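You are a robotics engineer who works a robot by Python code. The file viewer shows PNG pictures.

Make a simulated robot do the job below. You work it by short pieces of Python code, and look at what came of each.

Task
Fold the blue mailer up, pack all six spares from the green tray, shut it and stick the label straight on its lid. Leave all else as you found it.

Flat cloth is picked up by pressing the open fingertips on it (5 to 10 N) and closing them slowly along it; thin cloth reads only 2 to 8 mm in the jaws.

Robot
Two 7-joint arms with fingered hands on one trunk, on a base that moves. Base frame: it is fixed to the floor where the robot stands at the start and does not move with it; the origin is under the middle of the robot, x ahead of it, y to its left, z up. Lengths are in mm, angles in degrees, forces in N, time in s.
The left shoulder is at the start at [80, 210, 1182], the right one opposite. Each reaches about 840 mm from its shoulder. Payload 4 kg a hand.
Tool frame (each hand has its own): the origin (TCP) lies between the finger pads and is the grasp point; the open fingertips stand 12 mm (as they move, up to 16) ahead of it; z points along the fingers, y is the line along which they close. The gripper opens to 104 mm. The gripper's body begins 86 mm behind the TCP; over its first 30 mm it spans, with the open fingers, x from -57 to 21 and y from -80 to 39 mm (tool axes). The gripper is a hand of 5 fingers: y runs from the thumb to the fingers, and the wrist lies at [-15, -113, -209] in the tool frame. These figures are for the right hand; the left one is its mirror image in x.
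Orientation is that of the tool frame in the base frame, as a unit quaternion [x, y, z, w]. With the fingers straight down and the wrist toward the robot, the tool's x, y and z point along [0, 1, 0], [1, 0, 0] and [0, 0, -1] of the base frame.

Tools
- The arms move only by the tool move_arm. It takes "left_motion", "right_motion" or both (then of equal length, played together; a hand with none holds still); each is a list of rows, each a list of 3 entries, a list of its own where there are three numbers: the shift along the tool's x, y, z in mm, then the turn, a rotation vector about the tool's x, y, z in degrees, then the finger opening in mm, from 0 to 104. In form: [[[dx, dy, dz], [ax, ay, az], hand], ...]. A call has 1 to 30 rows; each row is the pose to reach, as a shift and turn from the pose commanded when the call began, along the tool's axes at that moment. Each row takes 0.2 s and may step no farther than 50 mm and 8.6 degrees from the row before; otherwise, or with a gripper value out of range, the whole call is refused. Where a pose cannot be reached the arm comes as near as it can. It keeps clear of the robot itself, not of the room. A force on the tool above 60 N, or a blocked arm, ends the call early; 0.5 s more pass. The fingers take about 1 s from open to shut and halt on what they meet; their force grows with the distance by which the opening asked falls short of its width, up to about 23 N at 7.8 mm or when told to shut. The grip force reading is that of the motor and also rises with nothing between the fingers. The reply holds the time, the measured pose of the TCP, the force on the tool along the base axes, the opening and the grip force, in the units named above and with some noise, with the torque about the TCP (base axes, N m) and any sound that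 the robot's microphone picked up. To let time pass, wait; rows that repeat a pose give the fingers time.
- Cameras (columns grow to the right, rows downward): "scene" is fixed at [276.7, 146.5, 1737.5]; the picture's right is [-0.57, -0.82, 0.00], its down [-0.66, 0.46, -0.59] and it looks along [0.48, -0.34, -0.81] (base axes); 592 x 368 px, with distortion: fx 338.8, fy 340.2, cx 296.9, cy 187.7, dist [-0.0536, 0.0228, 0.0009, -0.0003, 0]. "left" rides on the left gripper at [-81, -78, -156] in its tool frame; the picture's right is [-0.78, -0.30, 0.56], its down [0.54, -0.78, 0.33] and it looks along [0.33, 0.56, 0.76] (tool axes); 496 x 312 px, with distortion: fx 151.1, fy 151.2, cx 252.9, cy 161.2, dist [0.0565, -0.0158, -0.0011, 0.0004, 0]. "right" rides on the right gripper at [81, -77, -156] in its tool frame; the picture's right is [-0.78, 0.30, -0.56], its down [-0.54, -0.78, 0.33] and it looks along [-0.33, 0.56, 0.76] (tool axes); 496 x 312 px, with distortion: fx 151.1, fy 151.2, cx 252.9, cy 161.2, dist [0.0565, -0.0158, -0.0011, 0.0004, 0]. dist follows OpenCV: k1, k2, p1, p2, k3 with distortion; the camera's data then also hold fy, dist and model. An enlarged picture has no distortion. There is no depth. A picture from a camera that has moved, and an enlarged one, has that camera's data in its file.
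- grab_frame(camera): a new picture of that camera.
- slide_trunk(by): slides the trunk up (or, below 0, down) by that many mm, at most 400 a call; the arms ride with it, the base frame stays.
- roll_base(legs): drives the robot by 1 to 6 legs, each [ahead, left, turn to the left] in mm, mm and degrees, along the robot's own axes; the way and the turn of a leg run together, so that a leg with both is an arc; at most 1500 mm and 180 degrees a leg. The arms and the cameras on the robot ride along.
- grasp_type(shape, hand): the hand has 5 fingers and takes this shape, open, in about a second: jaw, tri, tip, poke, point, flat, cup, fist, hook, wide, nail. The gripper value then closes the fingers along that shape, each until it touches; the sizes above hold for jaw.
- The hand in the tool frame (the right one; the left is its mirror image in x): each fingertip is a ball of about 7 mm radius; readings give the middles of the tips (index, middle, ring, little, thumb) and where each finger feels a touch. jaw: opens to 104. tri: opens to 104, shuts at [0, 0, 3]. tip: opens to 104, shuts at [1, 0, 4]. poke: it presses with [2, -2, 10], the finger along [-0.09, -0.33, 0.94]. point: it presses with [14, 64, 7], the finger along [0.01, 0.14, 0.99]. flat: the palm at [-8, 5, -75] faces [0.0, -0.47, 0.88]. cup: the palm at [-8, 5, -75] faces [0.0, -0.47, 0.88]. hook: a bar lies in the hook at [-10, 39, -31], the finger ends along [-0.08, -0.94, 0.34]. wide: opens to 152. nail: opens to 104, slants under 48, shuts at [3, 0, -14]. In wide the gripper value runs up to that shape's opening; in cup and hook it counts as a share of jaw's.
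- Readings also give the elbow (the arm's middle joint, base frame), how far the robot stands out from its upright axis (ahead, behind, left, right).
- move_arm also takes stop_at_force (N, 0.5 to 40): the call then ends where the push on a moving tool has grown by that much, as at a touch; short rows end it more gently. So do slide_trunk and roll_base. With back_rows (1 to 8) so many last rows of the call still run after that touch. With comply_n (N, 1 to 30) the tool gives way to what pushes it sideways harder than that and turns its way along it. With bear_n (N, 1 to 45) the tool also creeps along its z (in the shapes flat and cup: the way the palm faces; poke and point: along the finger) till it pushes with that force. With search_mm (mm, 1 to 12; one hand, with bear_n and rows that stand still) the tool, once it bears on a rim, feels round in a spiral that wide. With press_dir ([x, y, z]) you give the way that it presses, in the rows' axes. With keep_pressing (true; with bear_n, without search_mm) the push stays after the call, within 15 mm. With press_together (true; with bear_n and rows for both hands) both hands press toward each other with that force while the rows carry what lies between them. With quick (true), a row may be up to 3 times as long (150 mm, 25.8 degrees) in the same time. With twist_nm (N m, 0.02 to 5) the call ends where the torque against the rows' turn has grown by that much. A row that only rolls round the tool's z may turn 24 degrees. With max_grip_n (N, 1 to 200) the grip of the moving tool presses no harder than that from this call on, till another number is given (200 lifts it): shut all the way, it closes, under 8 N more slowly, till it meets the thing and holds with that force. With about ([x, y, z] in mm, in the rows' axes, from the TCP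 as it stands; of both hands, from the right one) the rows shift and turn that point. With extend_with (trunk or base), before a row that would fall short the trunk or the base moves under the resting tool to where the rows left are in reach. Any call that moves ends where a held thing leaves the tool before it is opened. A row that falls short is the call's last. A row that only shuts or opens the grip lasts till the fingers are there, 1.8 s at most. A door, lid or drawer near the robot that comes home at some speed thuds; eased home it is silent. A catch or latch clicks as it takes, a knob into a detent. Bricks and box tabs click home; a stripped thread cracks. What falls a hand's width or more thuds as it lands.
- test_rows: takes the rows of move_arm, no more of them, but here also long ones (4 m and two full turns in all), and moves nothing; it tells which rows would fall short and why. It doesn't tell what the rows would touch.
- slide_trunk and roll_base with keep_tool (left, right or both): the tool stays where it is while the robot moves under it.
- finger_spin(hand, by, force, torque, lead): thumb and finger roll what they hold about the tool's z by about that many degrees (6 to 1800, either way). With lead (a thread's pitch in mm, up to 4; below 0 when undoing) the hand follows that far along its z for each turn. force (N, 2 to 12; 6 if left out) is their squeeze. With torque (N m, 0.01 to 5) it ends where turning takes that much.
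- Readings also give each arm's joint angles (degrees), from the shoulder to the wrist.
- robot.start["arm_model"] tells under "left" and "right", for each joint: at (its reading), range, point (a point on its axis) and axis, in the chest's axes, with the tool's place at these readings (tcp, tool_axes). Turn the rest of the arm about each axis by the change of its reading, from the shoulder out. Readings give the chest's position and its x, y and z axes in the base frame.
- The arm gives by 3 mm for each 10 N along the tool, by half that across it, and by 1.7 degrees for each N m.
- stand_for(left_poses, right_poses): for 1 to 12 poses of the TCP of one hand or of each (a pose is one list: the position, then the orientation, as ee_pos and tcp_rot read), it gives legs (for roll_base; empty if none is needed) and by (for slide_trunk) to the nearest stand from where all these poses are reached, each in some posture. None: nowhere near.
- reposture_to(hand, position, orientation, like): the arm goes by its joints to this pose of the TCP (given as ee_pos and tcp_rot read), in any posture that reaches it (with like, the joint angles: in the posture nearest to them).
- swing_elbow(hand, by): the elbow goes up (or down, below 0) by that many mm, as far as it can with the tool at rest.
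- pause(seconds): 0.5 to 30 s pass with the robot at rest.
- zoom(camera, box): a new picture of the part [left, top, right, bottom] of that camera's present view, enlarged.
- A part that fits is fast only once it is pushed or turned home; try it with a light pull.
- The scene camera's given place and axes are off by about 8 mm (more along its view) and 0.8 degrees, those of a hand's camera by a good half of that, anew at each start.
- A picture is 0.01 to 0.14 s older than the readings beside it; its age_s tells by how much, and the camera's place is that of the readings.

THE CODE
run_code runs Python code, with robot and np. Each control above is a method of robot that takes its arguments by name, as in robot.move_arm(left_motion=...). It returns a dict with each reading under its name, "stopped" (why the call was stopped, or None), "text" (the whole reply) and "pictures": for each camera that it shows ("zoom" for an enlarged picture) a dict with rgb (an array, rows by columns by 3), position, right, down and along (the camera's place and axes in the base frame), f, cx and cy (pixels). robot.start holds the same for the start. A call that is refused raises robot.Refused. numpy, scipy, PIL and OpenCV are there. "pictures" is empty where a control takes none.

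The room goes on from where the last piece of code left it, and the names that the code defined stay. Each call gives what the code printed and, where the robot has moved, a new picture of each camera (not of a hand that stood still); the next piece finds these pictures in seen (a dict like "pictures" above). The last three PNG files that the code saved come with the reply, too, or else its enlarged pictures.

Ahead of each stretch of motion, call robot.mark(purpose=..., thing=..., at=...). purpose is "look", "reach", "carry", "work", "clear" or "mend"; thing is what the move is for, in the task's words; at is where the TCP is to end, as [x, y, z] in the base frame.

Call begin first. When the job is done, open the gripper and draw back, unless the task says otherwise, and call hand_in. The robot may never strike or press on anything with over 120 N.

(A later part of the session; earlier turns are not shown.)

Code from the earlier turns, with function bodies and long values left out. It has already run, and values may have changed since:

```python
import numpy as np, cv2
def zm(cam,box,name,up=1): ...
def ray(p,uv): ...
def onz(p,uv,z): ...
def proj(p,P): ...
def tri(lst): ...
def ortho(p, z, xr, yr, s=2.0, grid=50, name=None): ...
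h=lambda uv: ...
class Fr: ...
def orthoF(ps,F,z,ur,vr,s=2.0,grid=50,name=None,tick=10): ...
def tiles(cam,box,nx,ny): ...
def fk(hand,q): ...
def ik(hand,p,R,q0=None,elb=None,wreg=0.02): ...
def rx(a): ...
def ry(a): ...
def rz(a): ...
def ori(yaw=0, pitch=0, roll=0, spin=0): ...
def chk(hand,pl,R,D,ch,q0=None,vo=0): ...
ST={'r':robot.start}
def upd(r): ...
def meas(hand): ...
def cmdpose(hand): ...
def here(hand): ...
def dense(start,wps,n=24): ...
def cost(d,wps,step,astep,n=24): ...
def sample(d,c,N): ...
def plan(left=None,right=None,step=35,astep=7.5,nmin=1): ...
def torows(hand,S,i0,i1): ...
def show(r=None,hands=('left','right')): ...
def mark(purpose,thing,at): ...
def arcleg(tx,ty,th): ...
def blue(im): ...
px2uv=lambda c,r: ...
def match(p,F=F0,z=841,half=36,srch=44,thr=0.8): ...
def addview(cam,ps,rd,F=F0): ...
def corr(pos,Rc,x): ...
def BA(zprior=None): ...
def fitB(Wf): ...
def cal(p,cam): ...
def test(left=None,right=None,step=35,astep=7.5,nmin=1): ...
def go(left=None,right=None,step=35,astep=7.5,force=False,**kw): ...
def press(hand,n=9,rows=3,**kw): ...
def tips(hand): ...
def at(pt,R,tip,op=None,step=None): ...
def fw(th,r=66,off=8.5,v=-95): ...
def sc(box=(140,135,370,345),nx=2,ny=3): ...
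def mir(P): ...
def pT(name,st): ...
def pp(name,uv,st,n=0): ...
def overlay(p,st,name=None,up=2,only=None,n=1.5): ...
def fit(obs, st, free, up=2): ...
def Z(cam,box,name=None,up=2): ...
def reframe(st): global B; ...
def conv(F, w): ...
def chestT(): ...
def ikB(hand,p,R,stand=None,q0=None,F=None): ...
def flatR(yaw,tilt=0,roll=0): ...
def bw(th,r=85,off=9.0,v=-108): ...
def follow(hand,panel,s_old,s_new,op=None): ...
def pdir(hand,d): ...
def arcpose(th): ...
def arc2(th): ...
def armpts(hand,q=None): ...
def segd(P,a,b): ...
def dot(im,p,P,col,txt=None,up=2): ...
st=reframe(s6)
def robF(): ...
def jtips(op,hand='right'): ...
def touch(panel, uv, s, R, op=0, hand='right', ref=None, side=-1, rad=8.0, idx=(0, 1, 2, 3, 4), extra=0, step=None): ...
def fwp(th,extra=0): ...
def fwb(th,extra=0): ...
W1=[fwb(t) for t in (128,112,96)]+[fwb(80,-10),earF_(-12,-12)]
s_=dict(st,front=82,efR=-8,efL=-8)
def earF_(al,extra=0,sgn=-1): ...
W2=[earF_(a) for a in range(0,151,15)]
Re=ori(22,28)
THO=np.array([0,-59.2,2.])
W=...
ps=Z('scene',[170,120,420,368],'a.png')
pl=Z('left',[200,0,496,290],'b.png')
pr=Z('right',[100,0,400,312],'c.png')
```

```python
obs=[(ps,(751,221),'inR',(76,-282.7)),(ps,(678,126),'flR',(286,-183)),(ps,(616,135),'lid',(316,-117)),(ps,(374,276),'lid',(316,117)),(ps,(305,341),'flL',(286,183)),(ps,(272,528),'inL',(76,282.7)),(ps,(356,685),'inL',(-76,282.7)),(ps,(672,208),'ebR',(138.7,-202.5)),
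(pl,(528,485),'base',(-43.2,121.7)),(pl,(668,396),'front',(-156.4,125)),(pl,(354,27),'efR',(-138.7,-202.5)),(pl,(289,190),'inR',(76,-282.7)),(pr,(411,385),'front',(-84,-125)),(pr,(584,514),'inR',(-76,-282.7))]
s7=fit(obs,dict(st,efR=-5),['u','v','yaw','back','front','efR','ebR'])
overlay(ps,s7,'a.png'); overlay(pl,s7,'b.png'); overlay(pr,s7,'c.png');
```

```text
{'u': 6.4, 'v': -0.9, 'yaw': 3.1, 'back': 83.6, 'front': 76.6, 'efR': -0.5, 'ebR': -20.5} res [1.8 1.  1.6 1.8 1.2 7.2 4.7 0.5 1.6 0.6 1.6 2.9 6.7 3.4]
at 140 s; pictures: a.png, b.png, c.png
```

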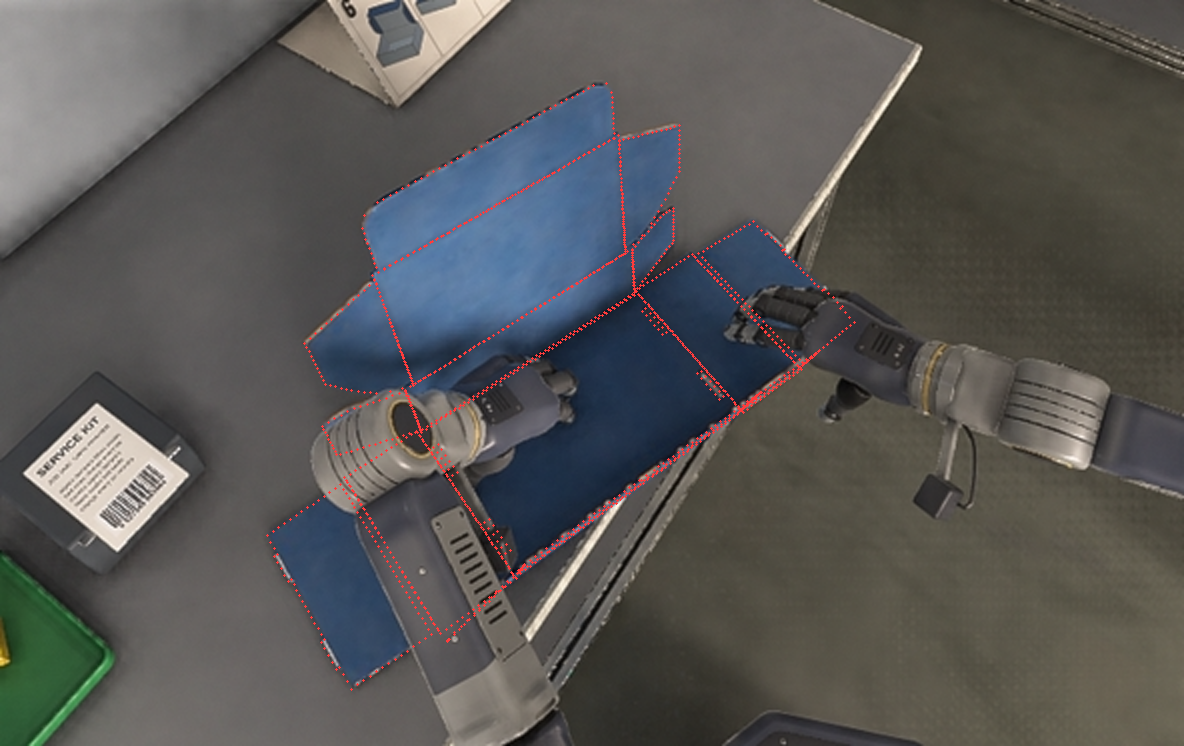

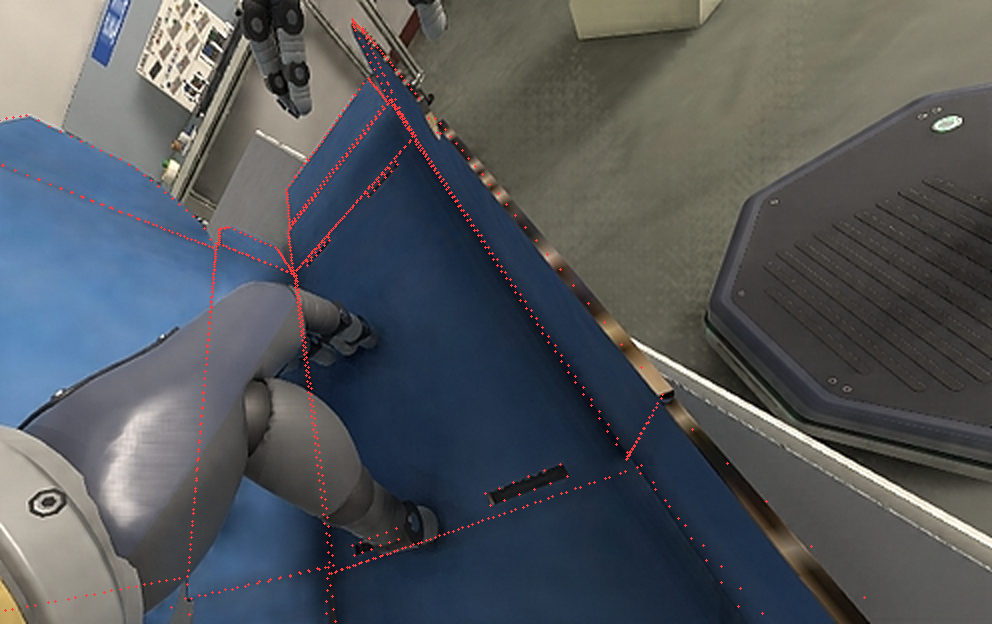

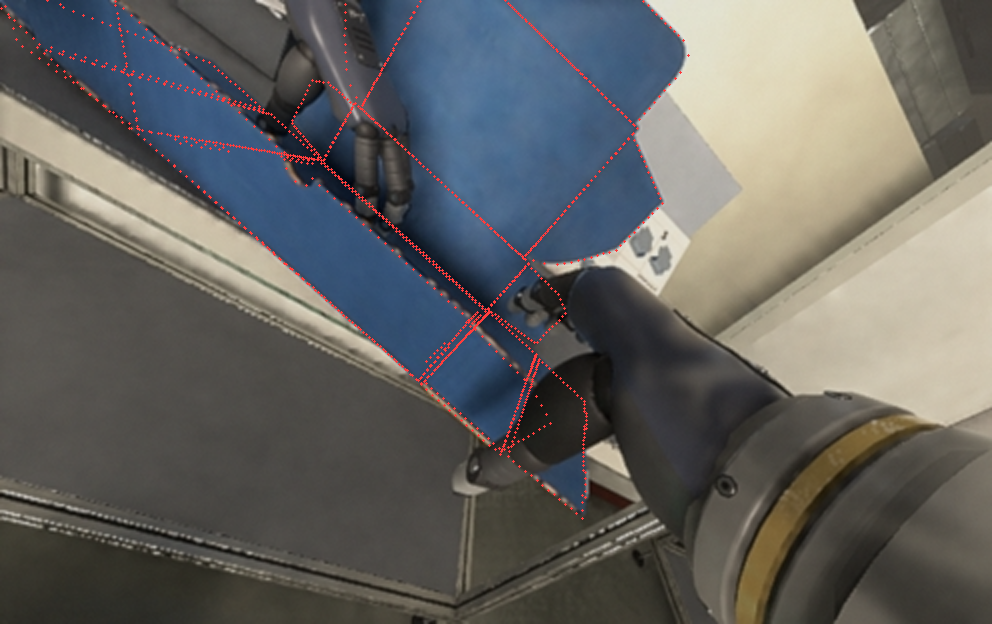

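```python
st=reframe(s7); st.update(efR=0,front=78,efL=-4)
def earFT(al,sgn=-1,extra=0):
    hand='right' if sgn<0 else 'left'
    s=dict(front=np.interp(al,[0,25,70,100,150],[82,92,88,82,70])); k='efR' if sgn<0 else 'efL'; s[k]=al
    R=ori(-sgn*np.interp(al,[0,60,100,150],[20,62,72,62]),np.interp(al,[0,60,110,150],[28,26,16,10]),-sgn*np.interp(al,[70,150],[0,10]))
    op=np.interp(al,[40,90,125,150],[104,62,32,22])
    return touch(k,(-81.3-np.interp(al,[40,115],[17,36]),sgn*(125+62)),s,R,op=op,hand=hand,ref=4,idx=(4,),extra=extra)
W=[earFT(a) for a in range(0,151,15)]
print(test(right=W)); print([(w[0]+w[1]@jtips(w[2])[4]).round().tolist() for w in W])
mark('work','blue mailer ear',W[-1][0])
r=go(right=W[:5],step=12); print(tips('right'))
ps=Z('scene',[270,170,430,290],'a.png'); pl=Z('left',[200,0,400,200],'b.png'); pr=Z('right',[150,60,400,280],'c.png')
```

```text
(True, '11 rows: every row is in reach')
[[-93.0, -187.0, 17.0], [-75.0, -187.0, 19.0], [-58.0, -183.0, 18.0], [-44.0, -176.0, 20.0], [-33.0, -164.0, 25.0], [-25.0, -150.0, 30.0], [-23.0, -134.0, 37.0], [-25.0, -118.0, 45.0], [-32.0, -102.0, 50.0], [-43.0, -88.0, 50.0], [-57.0, -76.0, 49.0]]
t=145.1 stopped=None
 left: p=[13.9, 61.6, 12.1] F=[0.4, 5.3, 24.7] gap=91.6 grip=0.0 q=[5, 29, -8, 78, 41, -91, -78] elb=[-287.0, 213.0, 111.0]
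 right: p=[-11.2, -122.0, 49.8] F=[-0.6, -0.1, -0.1] gap=87.6 grip=0.1 q=[46, 90, -133, 87, 34, 26, 44] elb=[-247.0, -450.0, 396.0]
  | left_still pressing with: 24
  | left_touch: [[-8.9, 58.7, 9.4], -, -, -, [-0.2, -65.1, 7.3]]
  | right joints allow a turn about the tool's z of: [190.0, -270.0]
[[   5.2  -78.1   68.7]
 [  21.   -84.9   68.8]
 [  34.5  -93.9   72. ]
 [  45.6 -108.4   86.1]
 [ -36.9 -170.8   22.6]]
at 147 s; pictures: scene, right, a.png, b.png, c.png
```

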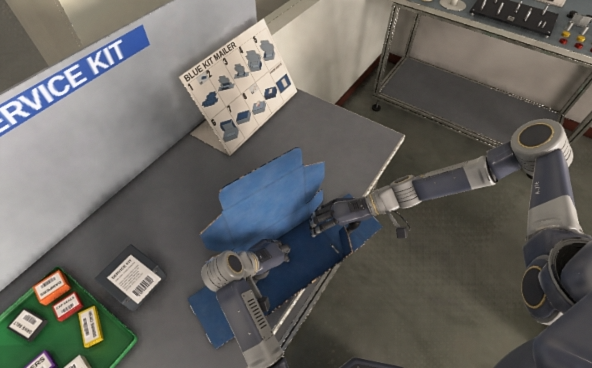

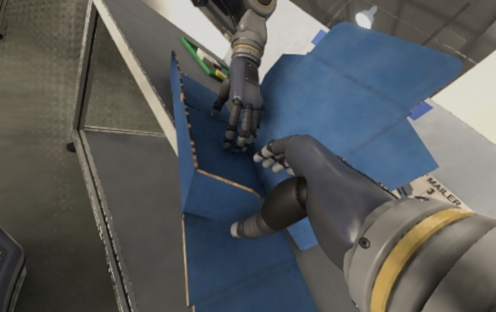

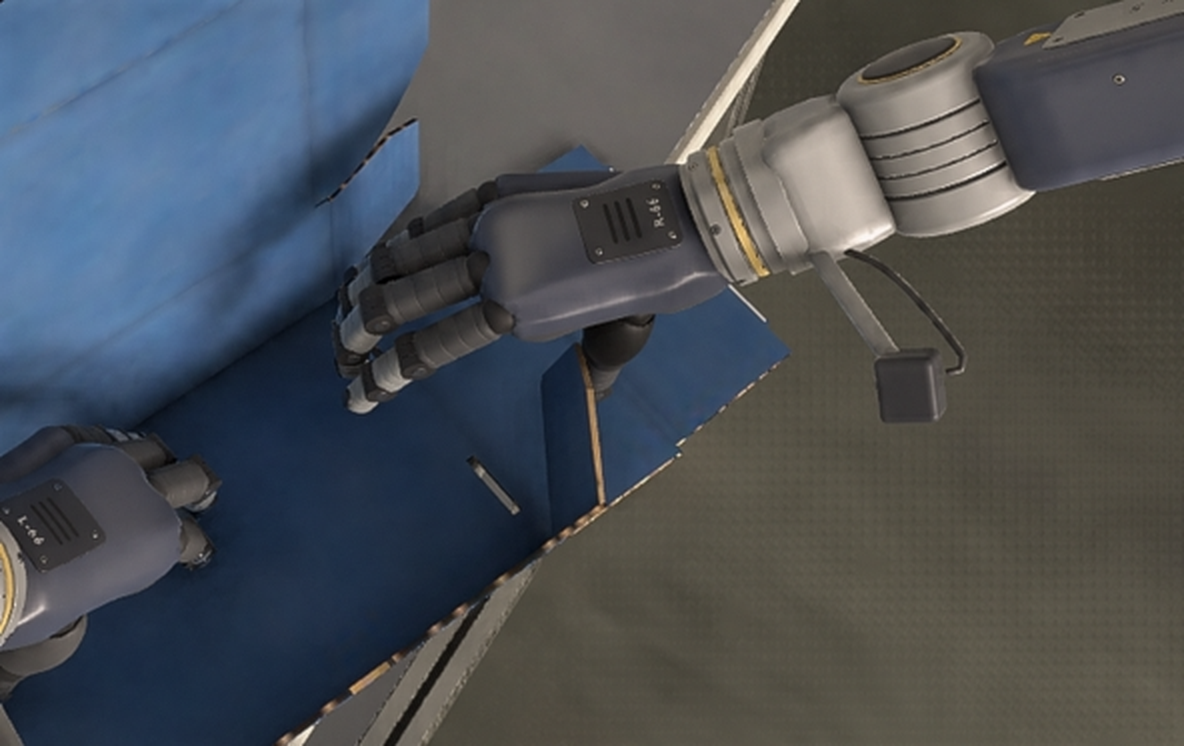

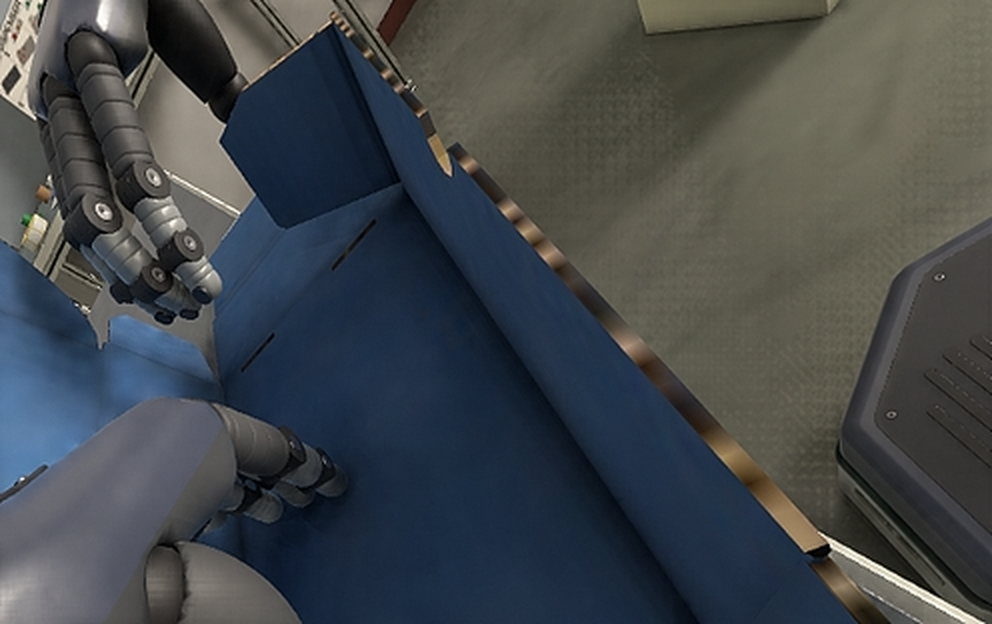

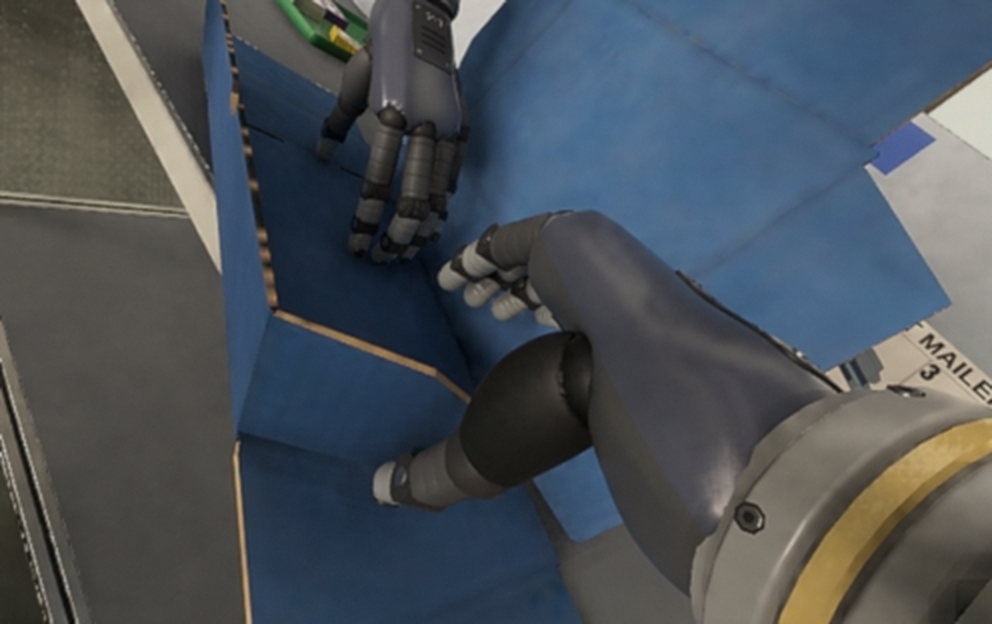

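```python
r=go(right=W[5:],step=12,hold=1); print(tips('right'))
ps=Z('scene',[250,190,410,310],'a.png'); pl=Z('left',[200,0,400,200],'b.png'); pr=Z('right',[150,60,400,280],'c.png')
s_=dict(st,front=70,efR=150)
overlay(ps,s_,'a.png',only=('front','efR')); overlay(pl,s_,'b.png',only=('front','efR')); overlay(pr,s_,'c.png',only=('front','efR'));
```

```text
t=150.7 stopped=None
 left: p=[13.8, 61.8, 12.1] F=[0.7, 4.8, 25.1] gap=91.6 grip=0.0 q=[5, 29, -8, 78, 41, -91, -78] elb=[-288.0, 211.0, 116.0]
 right: p=[-46.4, -59.0, 56.3] F=[2.3, 5.9, 3.8] gap=18.3 grip=0.2 q=[27, 102, -139, 91, 27, 19, 76] elb=[-190.0, -369.0, 459.0]
  | left_still pressing with: 24
  | left_touch: [[-9.5, 58.5, 8.2], -, -, -, [0.0, -65.4, 7.1]]
  | right_touch: [-, -, -, -, [5.3, -7.5, 2.1]]
  | right joints allow a turn about the tool's z of: [180.0, -240.0]
[[-45.9 -43.   57. ]
 [-29.6 -49.4  54.3]
 [-14.1 -54.9  54.8]
 [  1.3 -61.3  64.8]
 [-48.  -58.5  58.6]]
at 152 s; pictures: scene, right, a.png, b.png, c.png
```

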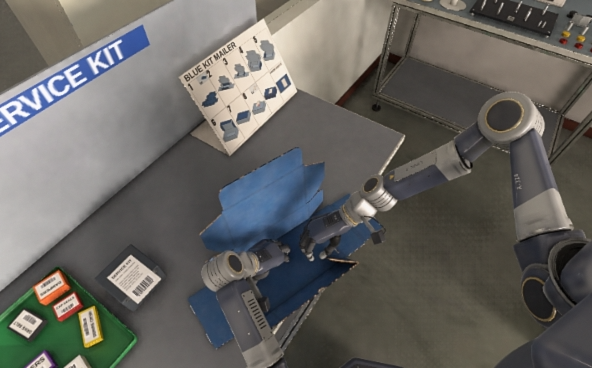

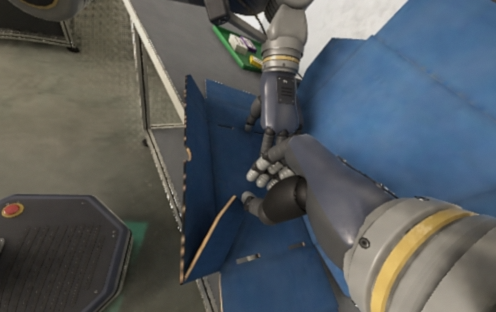

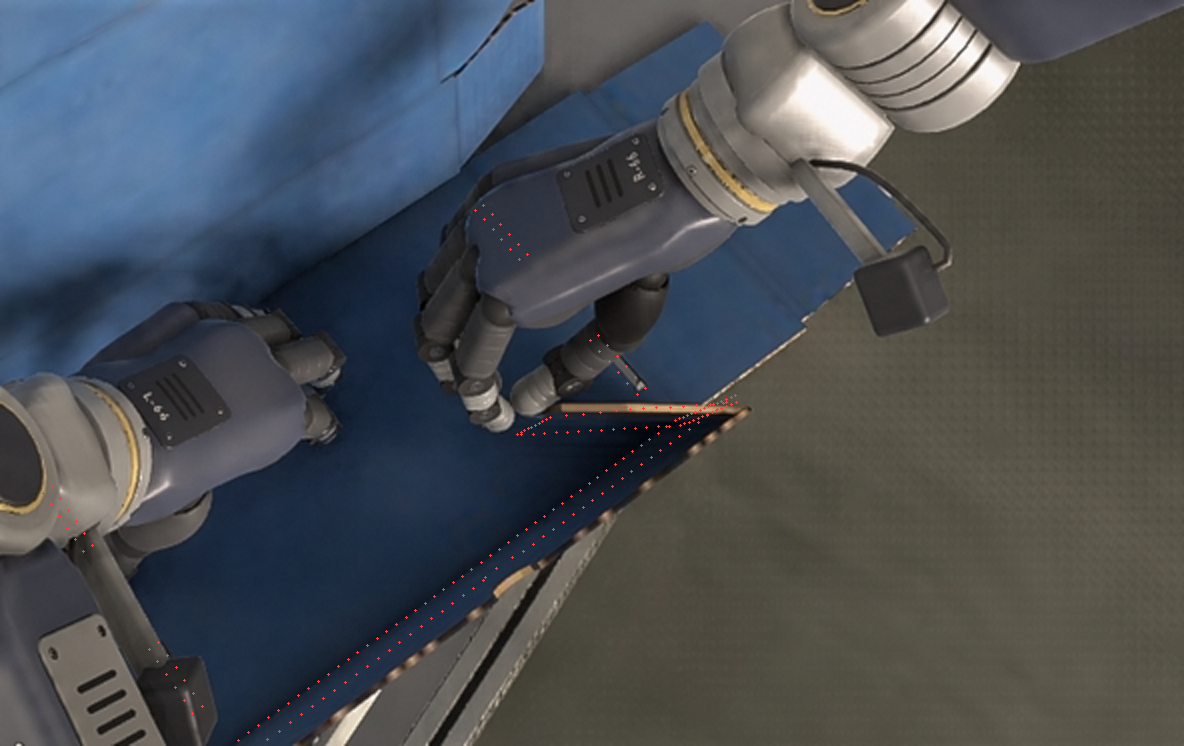

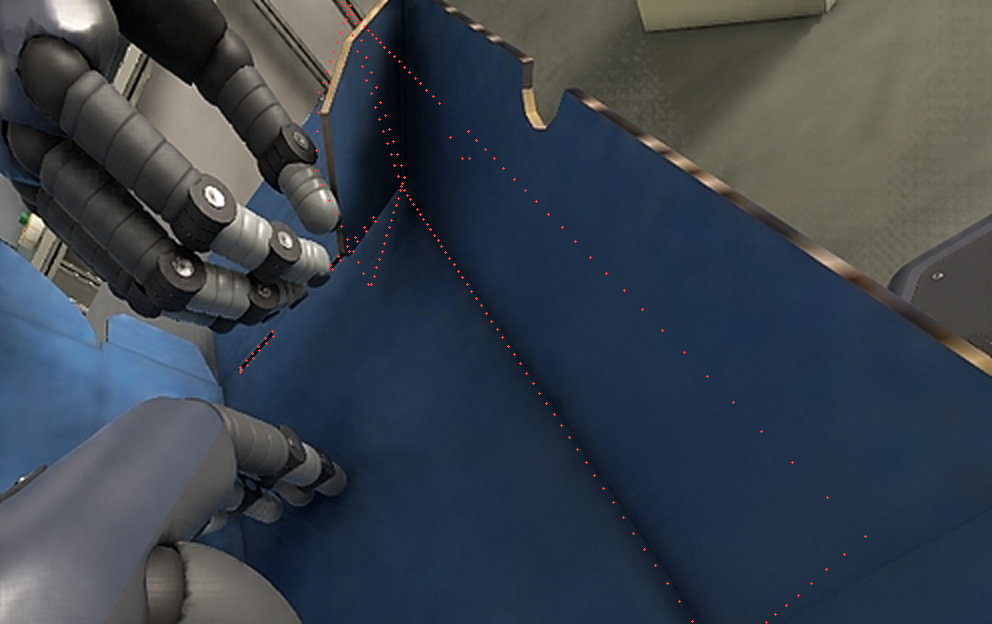

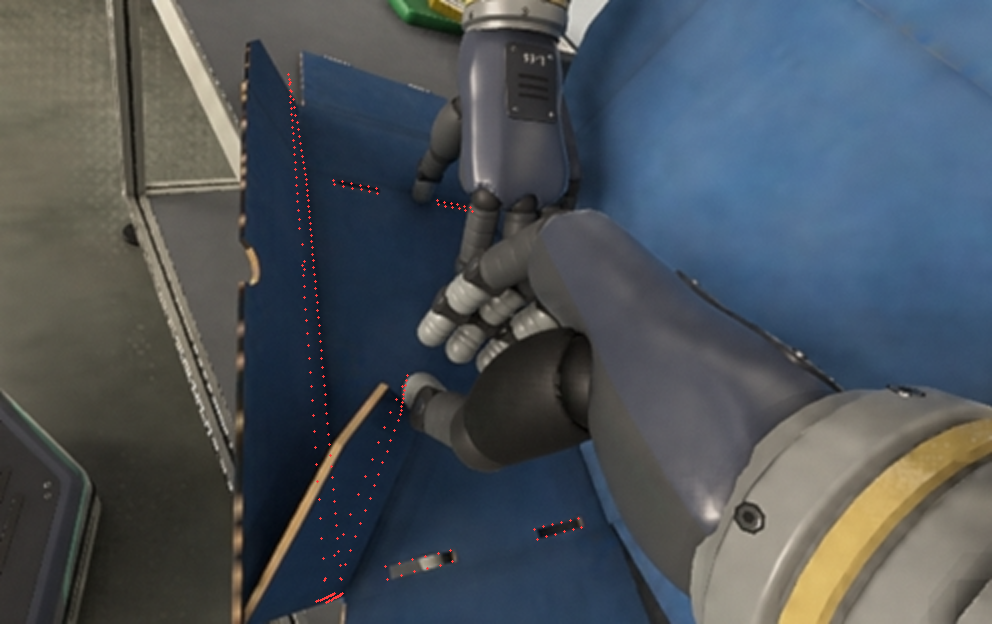

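```python
obs=[(ps,(747,410),'front',(-156.4,-125)),(ps,(562,407),'efR',(-150.5,-177)),(pl,(325,112),'efR',(-138.7,-202.5)),(pl,(348,40),'efR',(-150.5,-177)),(pl,(342,255),'efR',(-87.5,-202.5)),(pl,(574,90),'front',(-156.4,10)),(pl,(528,60),'front',(-156.4,-10)),(pr,(384,384),'efR',(-138.7,-202.5)),(pr,(334,450),'efR',(-150.5,-177))]
s_=fit(obs,dict(st,front=55,efR=135),['front','efR']); print(ST['r']['right_fingertips'])
Rp,tp=pT('efR',s_); print('thumb in ear coords',(tips('right')[4]-tp)@Rp)
```

```text
{'front': 52.3, 'efR': 142.3} res [15.3 38.3  0.7  0.6  0.5  2.2  0.7  0.5  2.4]
[[6.6, 14.3, 3.0], [-11.0, 15.8, 2.9], [-27.0, 18.2, 0.0], [-41.7, 21.6, -12.4], [2.0, 0.1, -2.0]]
thumb in ear coords [-106.11501329 -215.08214245   -7.80850346]
at 152 s; pictures: none, as the robot has not moved
```

```python
overlay(ps,s_,'a.png'); overlay(pr,s_,'c.png');
```

```text
at 152 s; pictures: a.png, c.png
```

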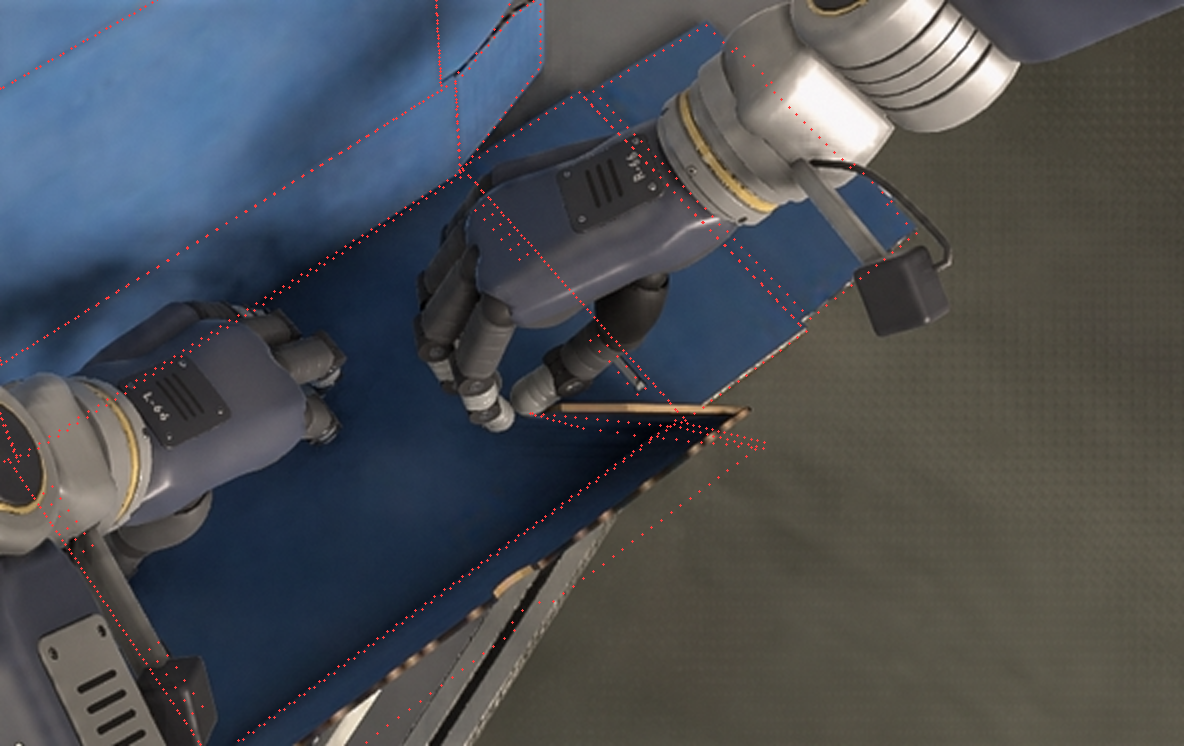

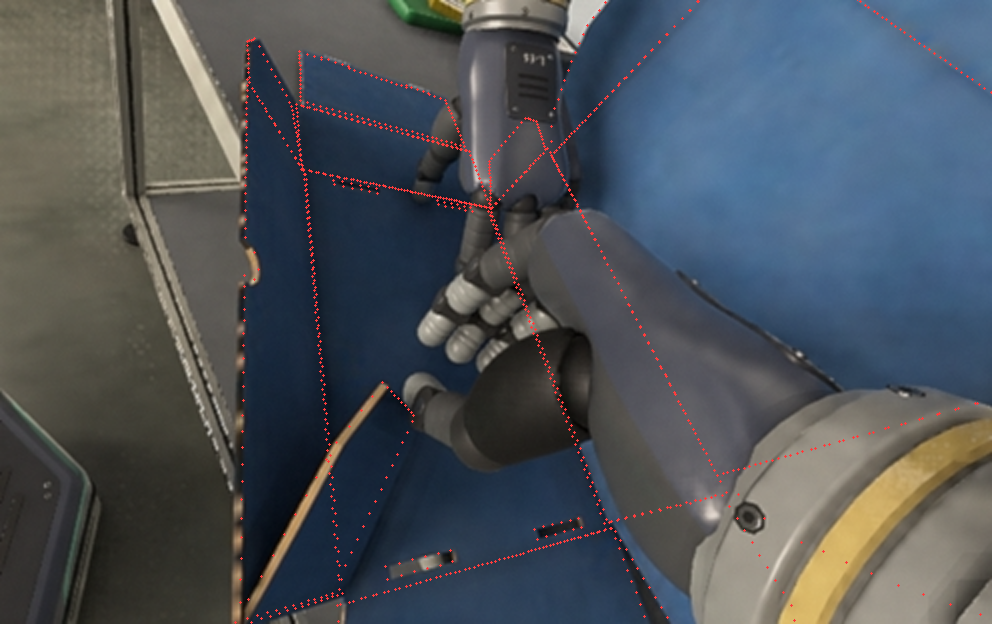

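```python
def earB_(al,sgn=-1,extra=0):
    hand='right' if sgn<0 else 'left'
    s=dict(back=np.interp(al,[-20,0,30,70,100,140],[84,88,93,90,85,74])); k='ebR' if sgn<0 else 'ebL'; s[k]=al
    R=ori(-sgn*np.interp(al,[-20,60,140],[66,72,56]),np.interp(al,[-20,60,140],[30,33,37]))
    d=np.interp(al,[-20,40,90,140],[58,60,64,70])
    return touch(k,(81.3+np.interp(al,[60,140],[26,22]),sgn*(125+d)),s,R,op=6,hand=hand,extra=extra)
p0,R0,_=here('right')
WB=[earB_(a) for a in range(-20,141,16)]
W=[(p0+[24,-10,2],R0,22,12),(p0+[42,-50,4],R0,22,16),([5,-185,62],ori(64,18),10,25),([70,-245,45],ori(66,28),6),([128,-228,32],ori(66,30),6),earB_(-20,extra=-12)]
print([w[0].round().tolist() for w in WB]); print(test(right=W+WB))
mark('reach','blue mailer ear',W[-1][0])
r=go(right=W); print(tips('right'))
ps=Z('scene',[250,150,410,290],'a.png'); pl=Z('left',[200,0,400,200],'b.png'); pr=Z('right',[60,20,360,260],'c.png')
s_=dict(st,front=76,efR=82)
overlay(ps,s_,'a.png'); overlay(pl,s_,'b.png'); overlay(pr,s_,'c.png');
```

```text
[[119.0, -180.0, 21.0], [100.0, -191.0, 25.0], [80.0, -195.0, 26.0], [62.0, -195.0, 25.0], [45.0, -190.0, 24.0], [30.0, -179.0, 25.0], [18.0, -163.0, 25.0], [12.0, -144.0, 28.0], [11.0, -123.0, 31.0], [18.0, -103.0, 34.0], [26.0, -87.0, 35.0]]
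(True, '20 rows: every row is in reach')
t=157.6 stopped=None
 left: p=[12.8, 60.6, 12.7] F=[-1.9, 8.7, 25.2] gap=91.6 grip=0.0 q=[6, 29, -8, 79, 42, -92, -78] elb=[-289.0, 215.0, 109.0]
 right: p=[136.8, -192.3, 26.3] F=[16.0, -18.8, 9.9] gap=5.1 grip=0.0 q=[29, 73, -121, 29, 9, 61, 68] elb=[-199.0, -385.0, 305.0]
  | left_still pressing with: 24
  | left_touch: [[-10.4, 58.4, 9.1], -, -, -, [-0.5, -66.1, 7.1]]
  | right_touch: [[8.8, 8.3, 4.3], -, -, -, -]
  | right joints allow a turn about the tool's z of: [200.0, -10.0]
[[ 133.  -188.1   26.5]
 [ 151.7 -187.7   28.3]
 [ 165.9 -195.7   31.6]
 [ 177.1 -206.1   43.6]
 [ 133.4 -199.8   17.8]]
at 159 s; pictures: scene, right, left, a.png, b.png, c.png
```

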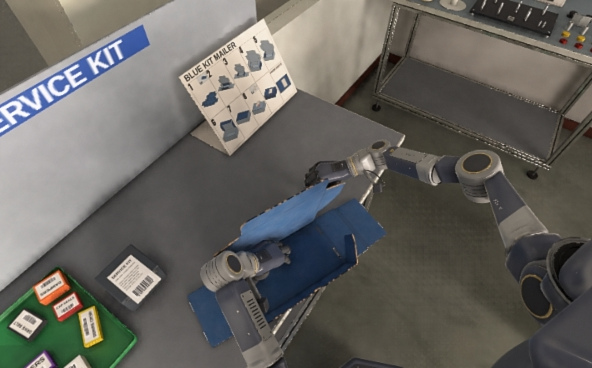

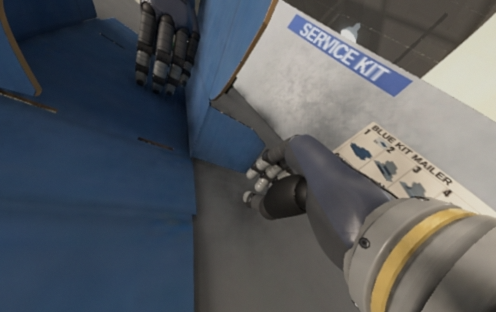

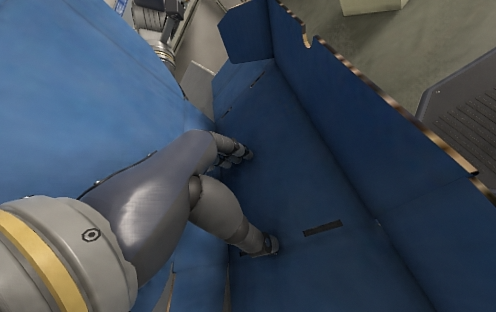

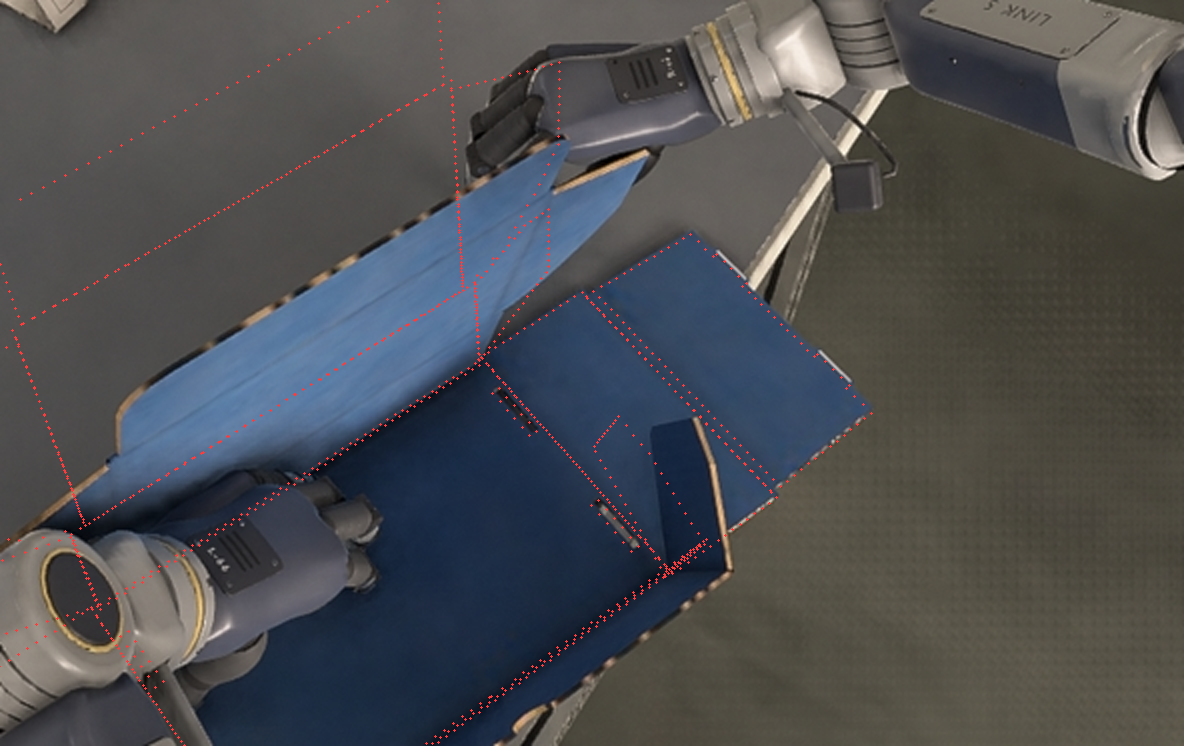

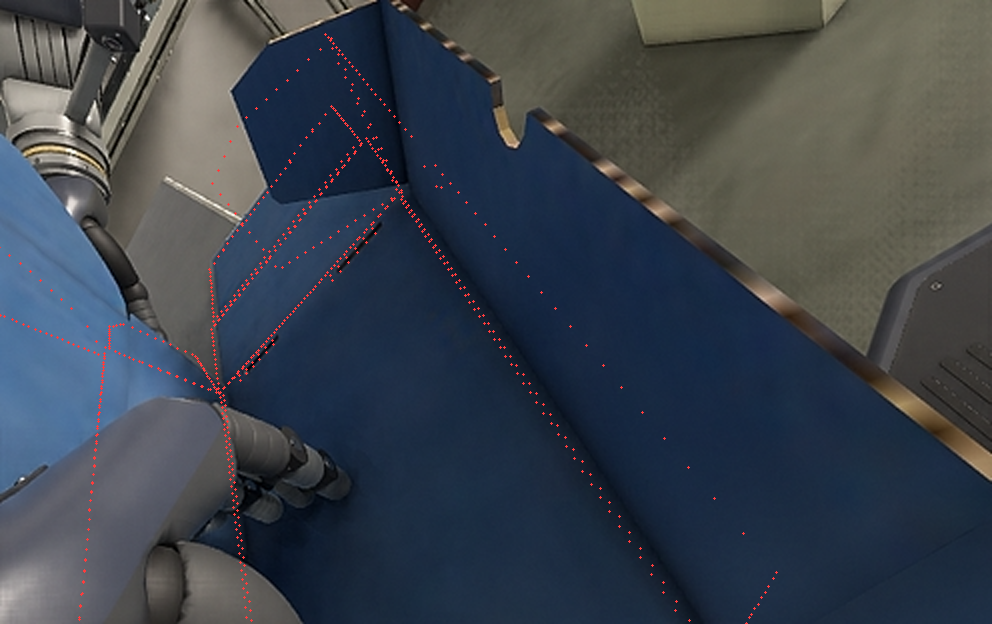

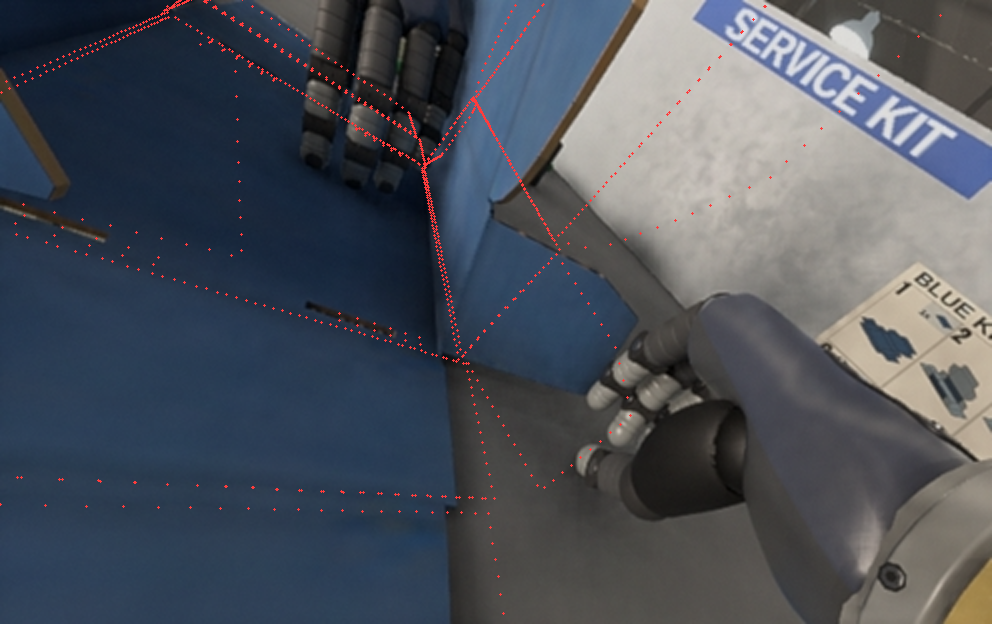

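```python
p0,R0,_=here('right')
W=[(p0+[8,-55,4],R0,6)]
mark('mend','blue mailer ear',W[-1][0])
r=go(right=W,step=18); print(tips('right'))
ps=Z('scene',[170,120,420,368],'a.png'); pl=Z('left',[170,0,496,290],'b.png'); pr=Z('right',[0,0,340,240],'c.png')
```

```text
t=160.7 stopped=None
 left: p=[9.7, 61.5, 12.3] F=[-5.3, 6.7, 23.5] gap=92.9 grip=0.0 q=[5, 29, -8, 78, 42, -92, -78] elb=[-287.0, 210.0, 109.0]
 right: p=[138.2, -231.6, 24.8] F=[-0.1, 0.4, 0.4] gap=5.4 grip=0.1 q=[25, 70, -122, 11, 10, 74, 68] elb=[-189.0, -361.0, 291.0]
  | left_still pressing with: 24
  | left_touch: [[-9.4, 58.2, 8.7], -, -, -, [0.9, -63.7, 6.8]]
  | right joints allow a turn about the tool's z of: [190.0, 0.0]
[[ 137.3 -219.5   26.7]
 [ 153.1 -226.6   26.6]
 [ 167.4 -234.1   29.9]
 [ 179.1 -244.    41.9]
 [ 135.1 -239.3   16.4]]
at 162 s; pictures: scene, right, a.png, b.png, c.png
```

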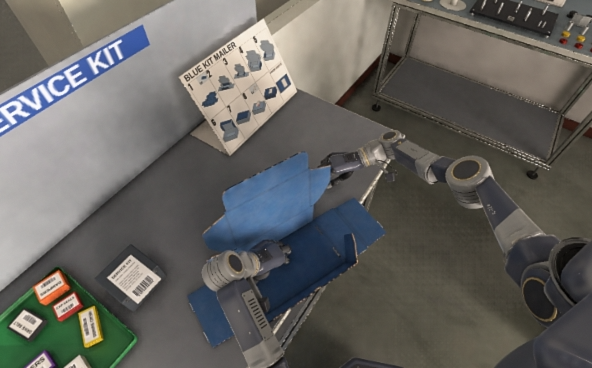

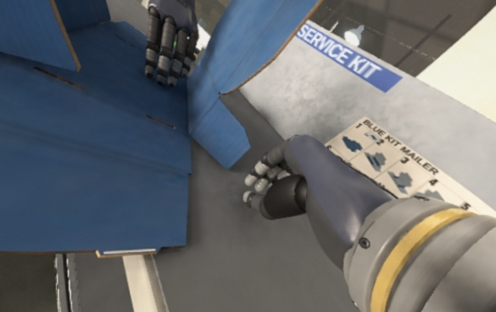

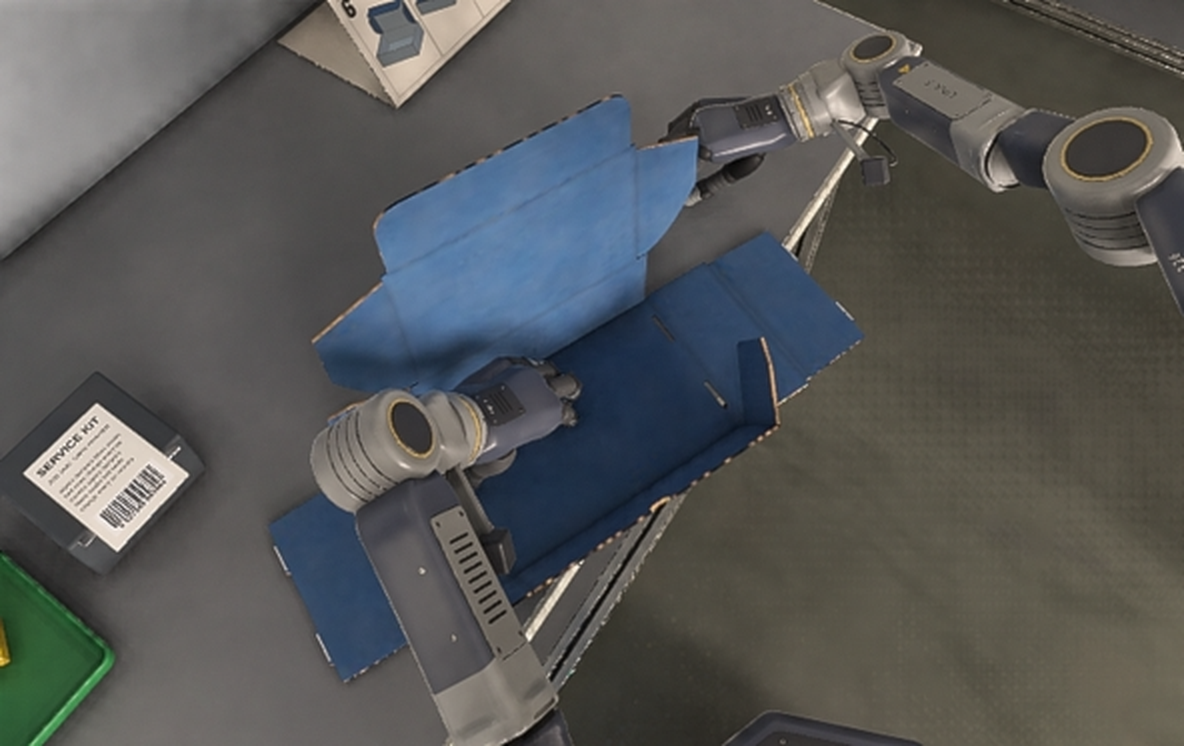

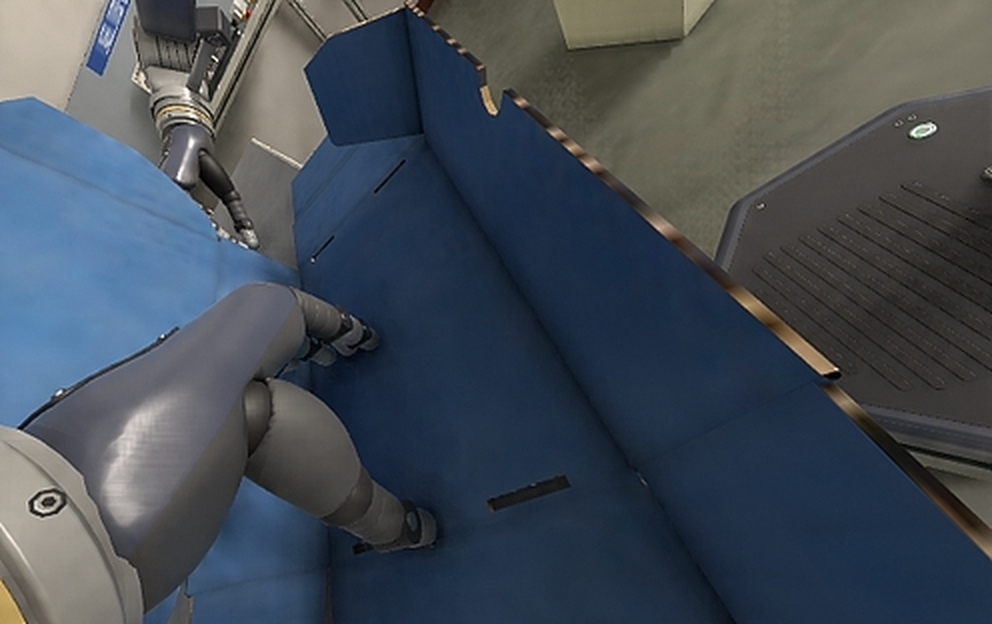

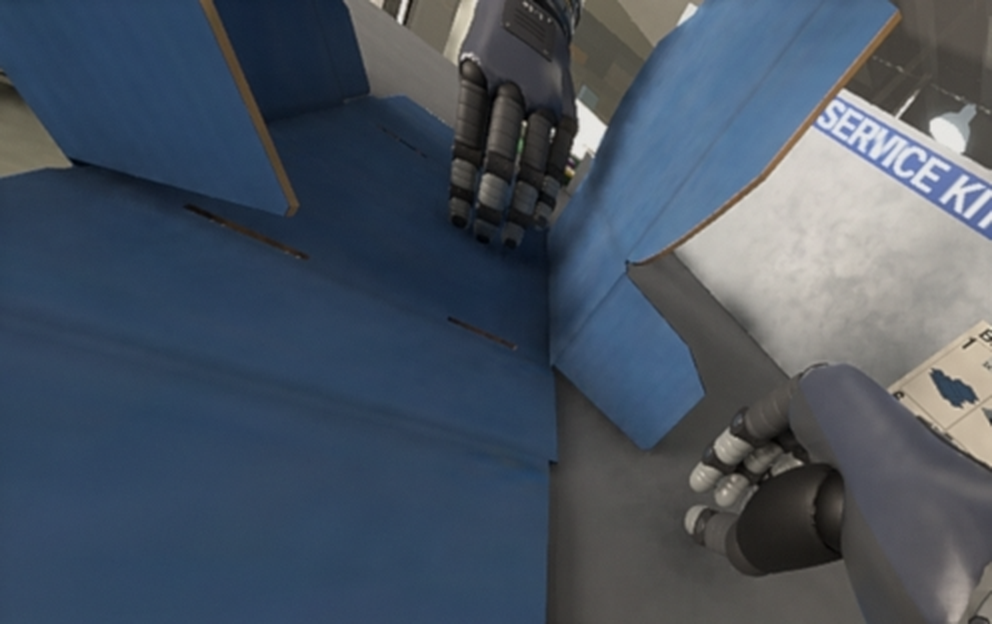

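```python
obs=[(ps,(764,232),'inR',(76,-282.7)),(ps,(862,340),'inR',(-76,-282.7)),(ps,(697,137),'flR',(286,-183)),(ps,(635,147),'lid',(316,-117)),(ps,(384,277),'lid',(316,117)),(ps,(312,341),'flL',(286,183)),(ps,(269,525),'inL',(76,282.7)),(ps,(344,682),'inL',(-76,282.7)),(ps,(778,424),'front',(-156.4,-125)),(ps,(763,339),'efR',(-138.7,-202.5)),(ps,(738,343),'efR',(-87.5,-202.5)),
(pl,(528,493),'base',(-43.2,121.7)),(pl,(838,372),'front',(-156.4,125)),(pl,(304,68),'efR',(-138.7,-202.5)),(pl,(292,183),'inR',(76,-282.7)),(pr,(290,212),'efR',(-87.5,-202.5)),(pr,(645,450),'ebR',(87.5,-202.5)),(pr,(704,391),'ebR',(138.7,-202.5)),(pr,(690,347),'ebR',(150.5,-177)),(pr,(482,333),'base',(43.2,-121.7)),(pr,(246,231),'base',(-43.2,-121.7))]
s8=fit(obs,dict(st,efR=70,front=55,ebR=-40),['u','v','yaw','back','front','efR','ebR'])
overlay(ps,s8,'a.png'); overlay(pl,s8,'b.png'); overlay(pr,s8,'c.png');
```

```text
{'u': -6.0, 'v': 0.5, 'yaw': -2.7, 'back': 85.3, 'front': 62.0, 'efR': 62.1, 'ebR': -51.2} res [2.7 3.2 0.2 0.9 1.8 1.3 2.2 1.8 0.5 1.8 1.7 1.1 2.1 0.8 0.4 0.8 1.3 1.
 2.6 0.7 0.7]
at 162 s; pictures: a.png, b.png, c.png
```

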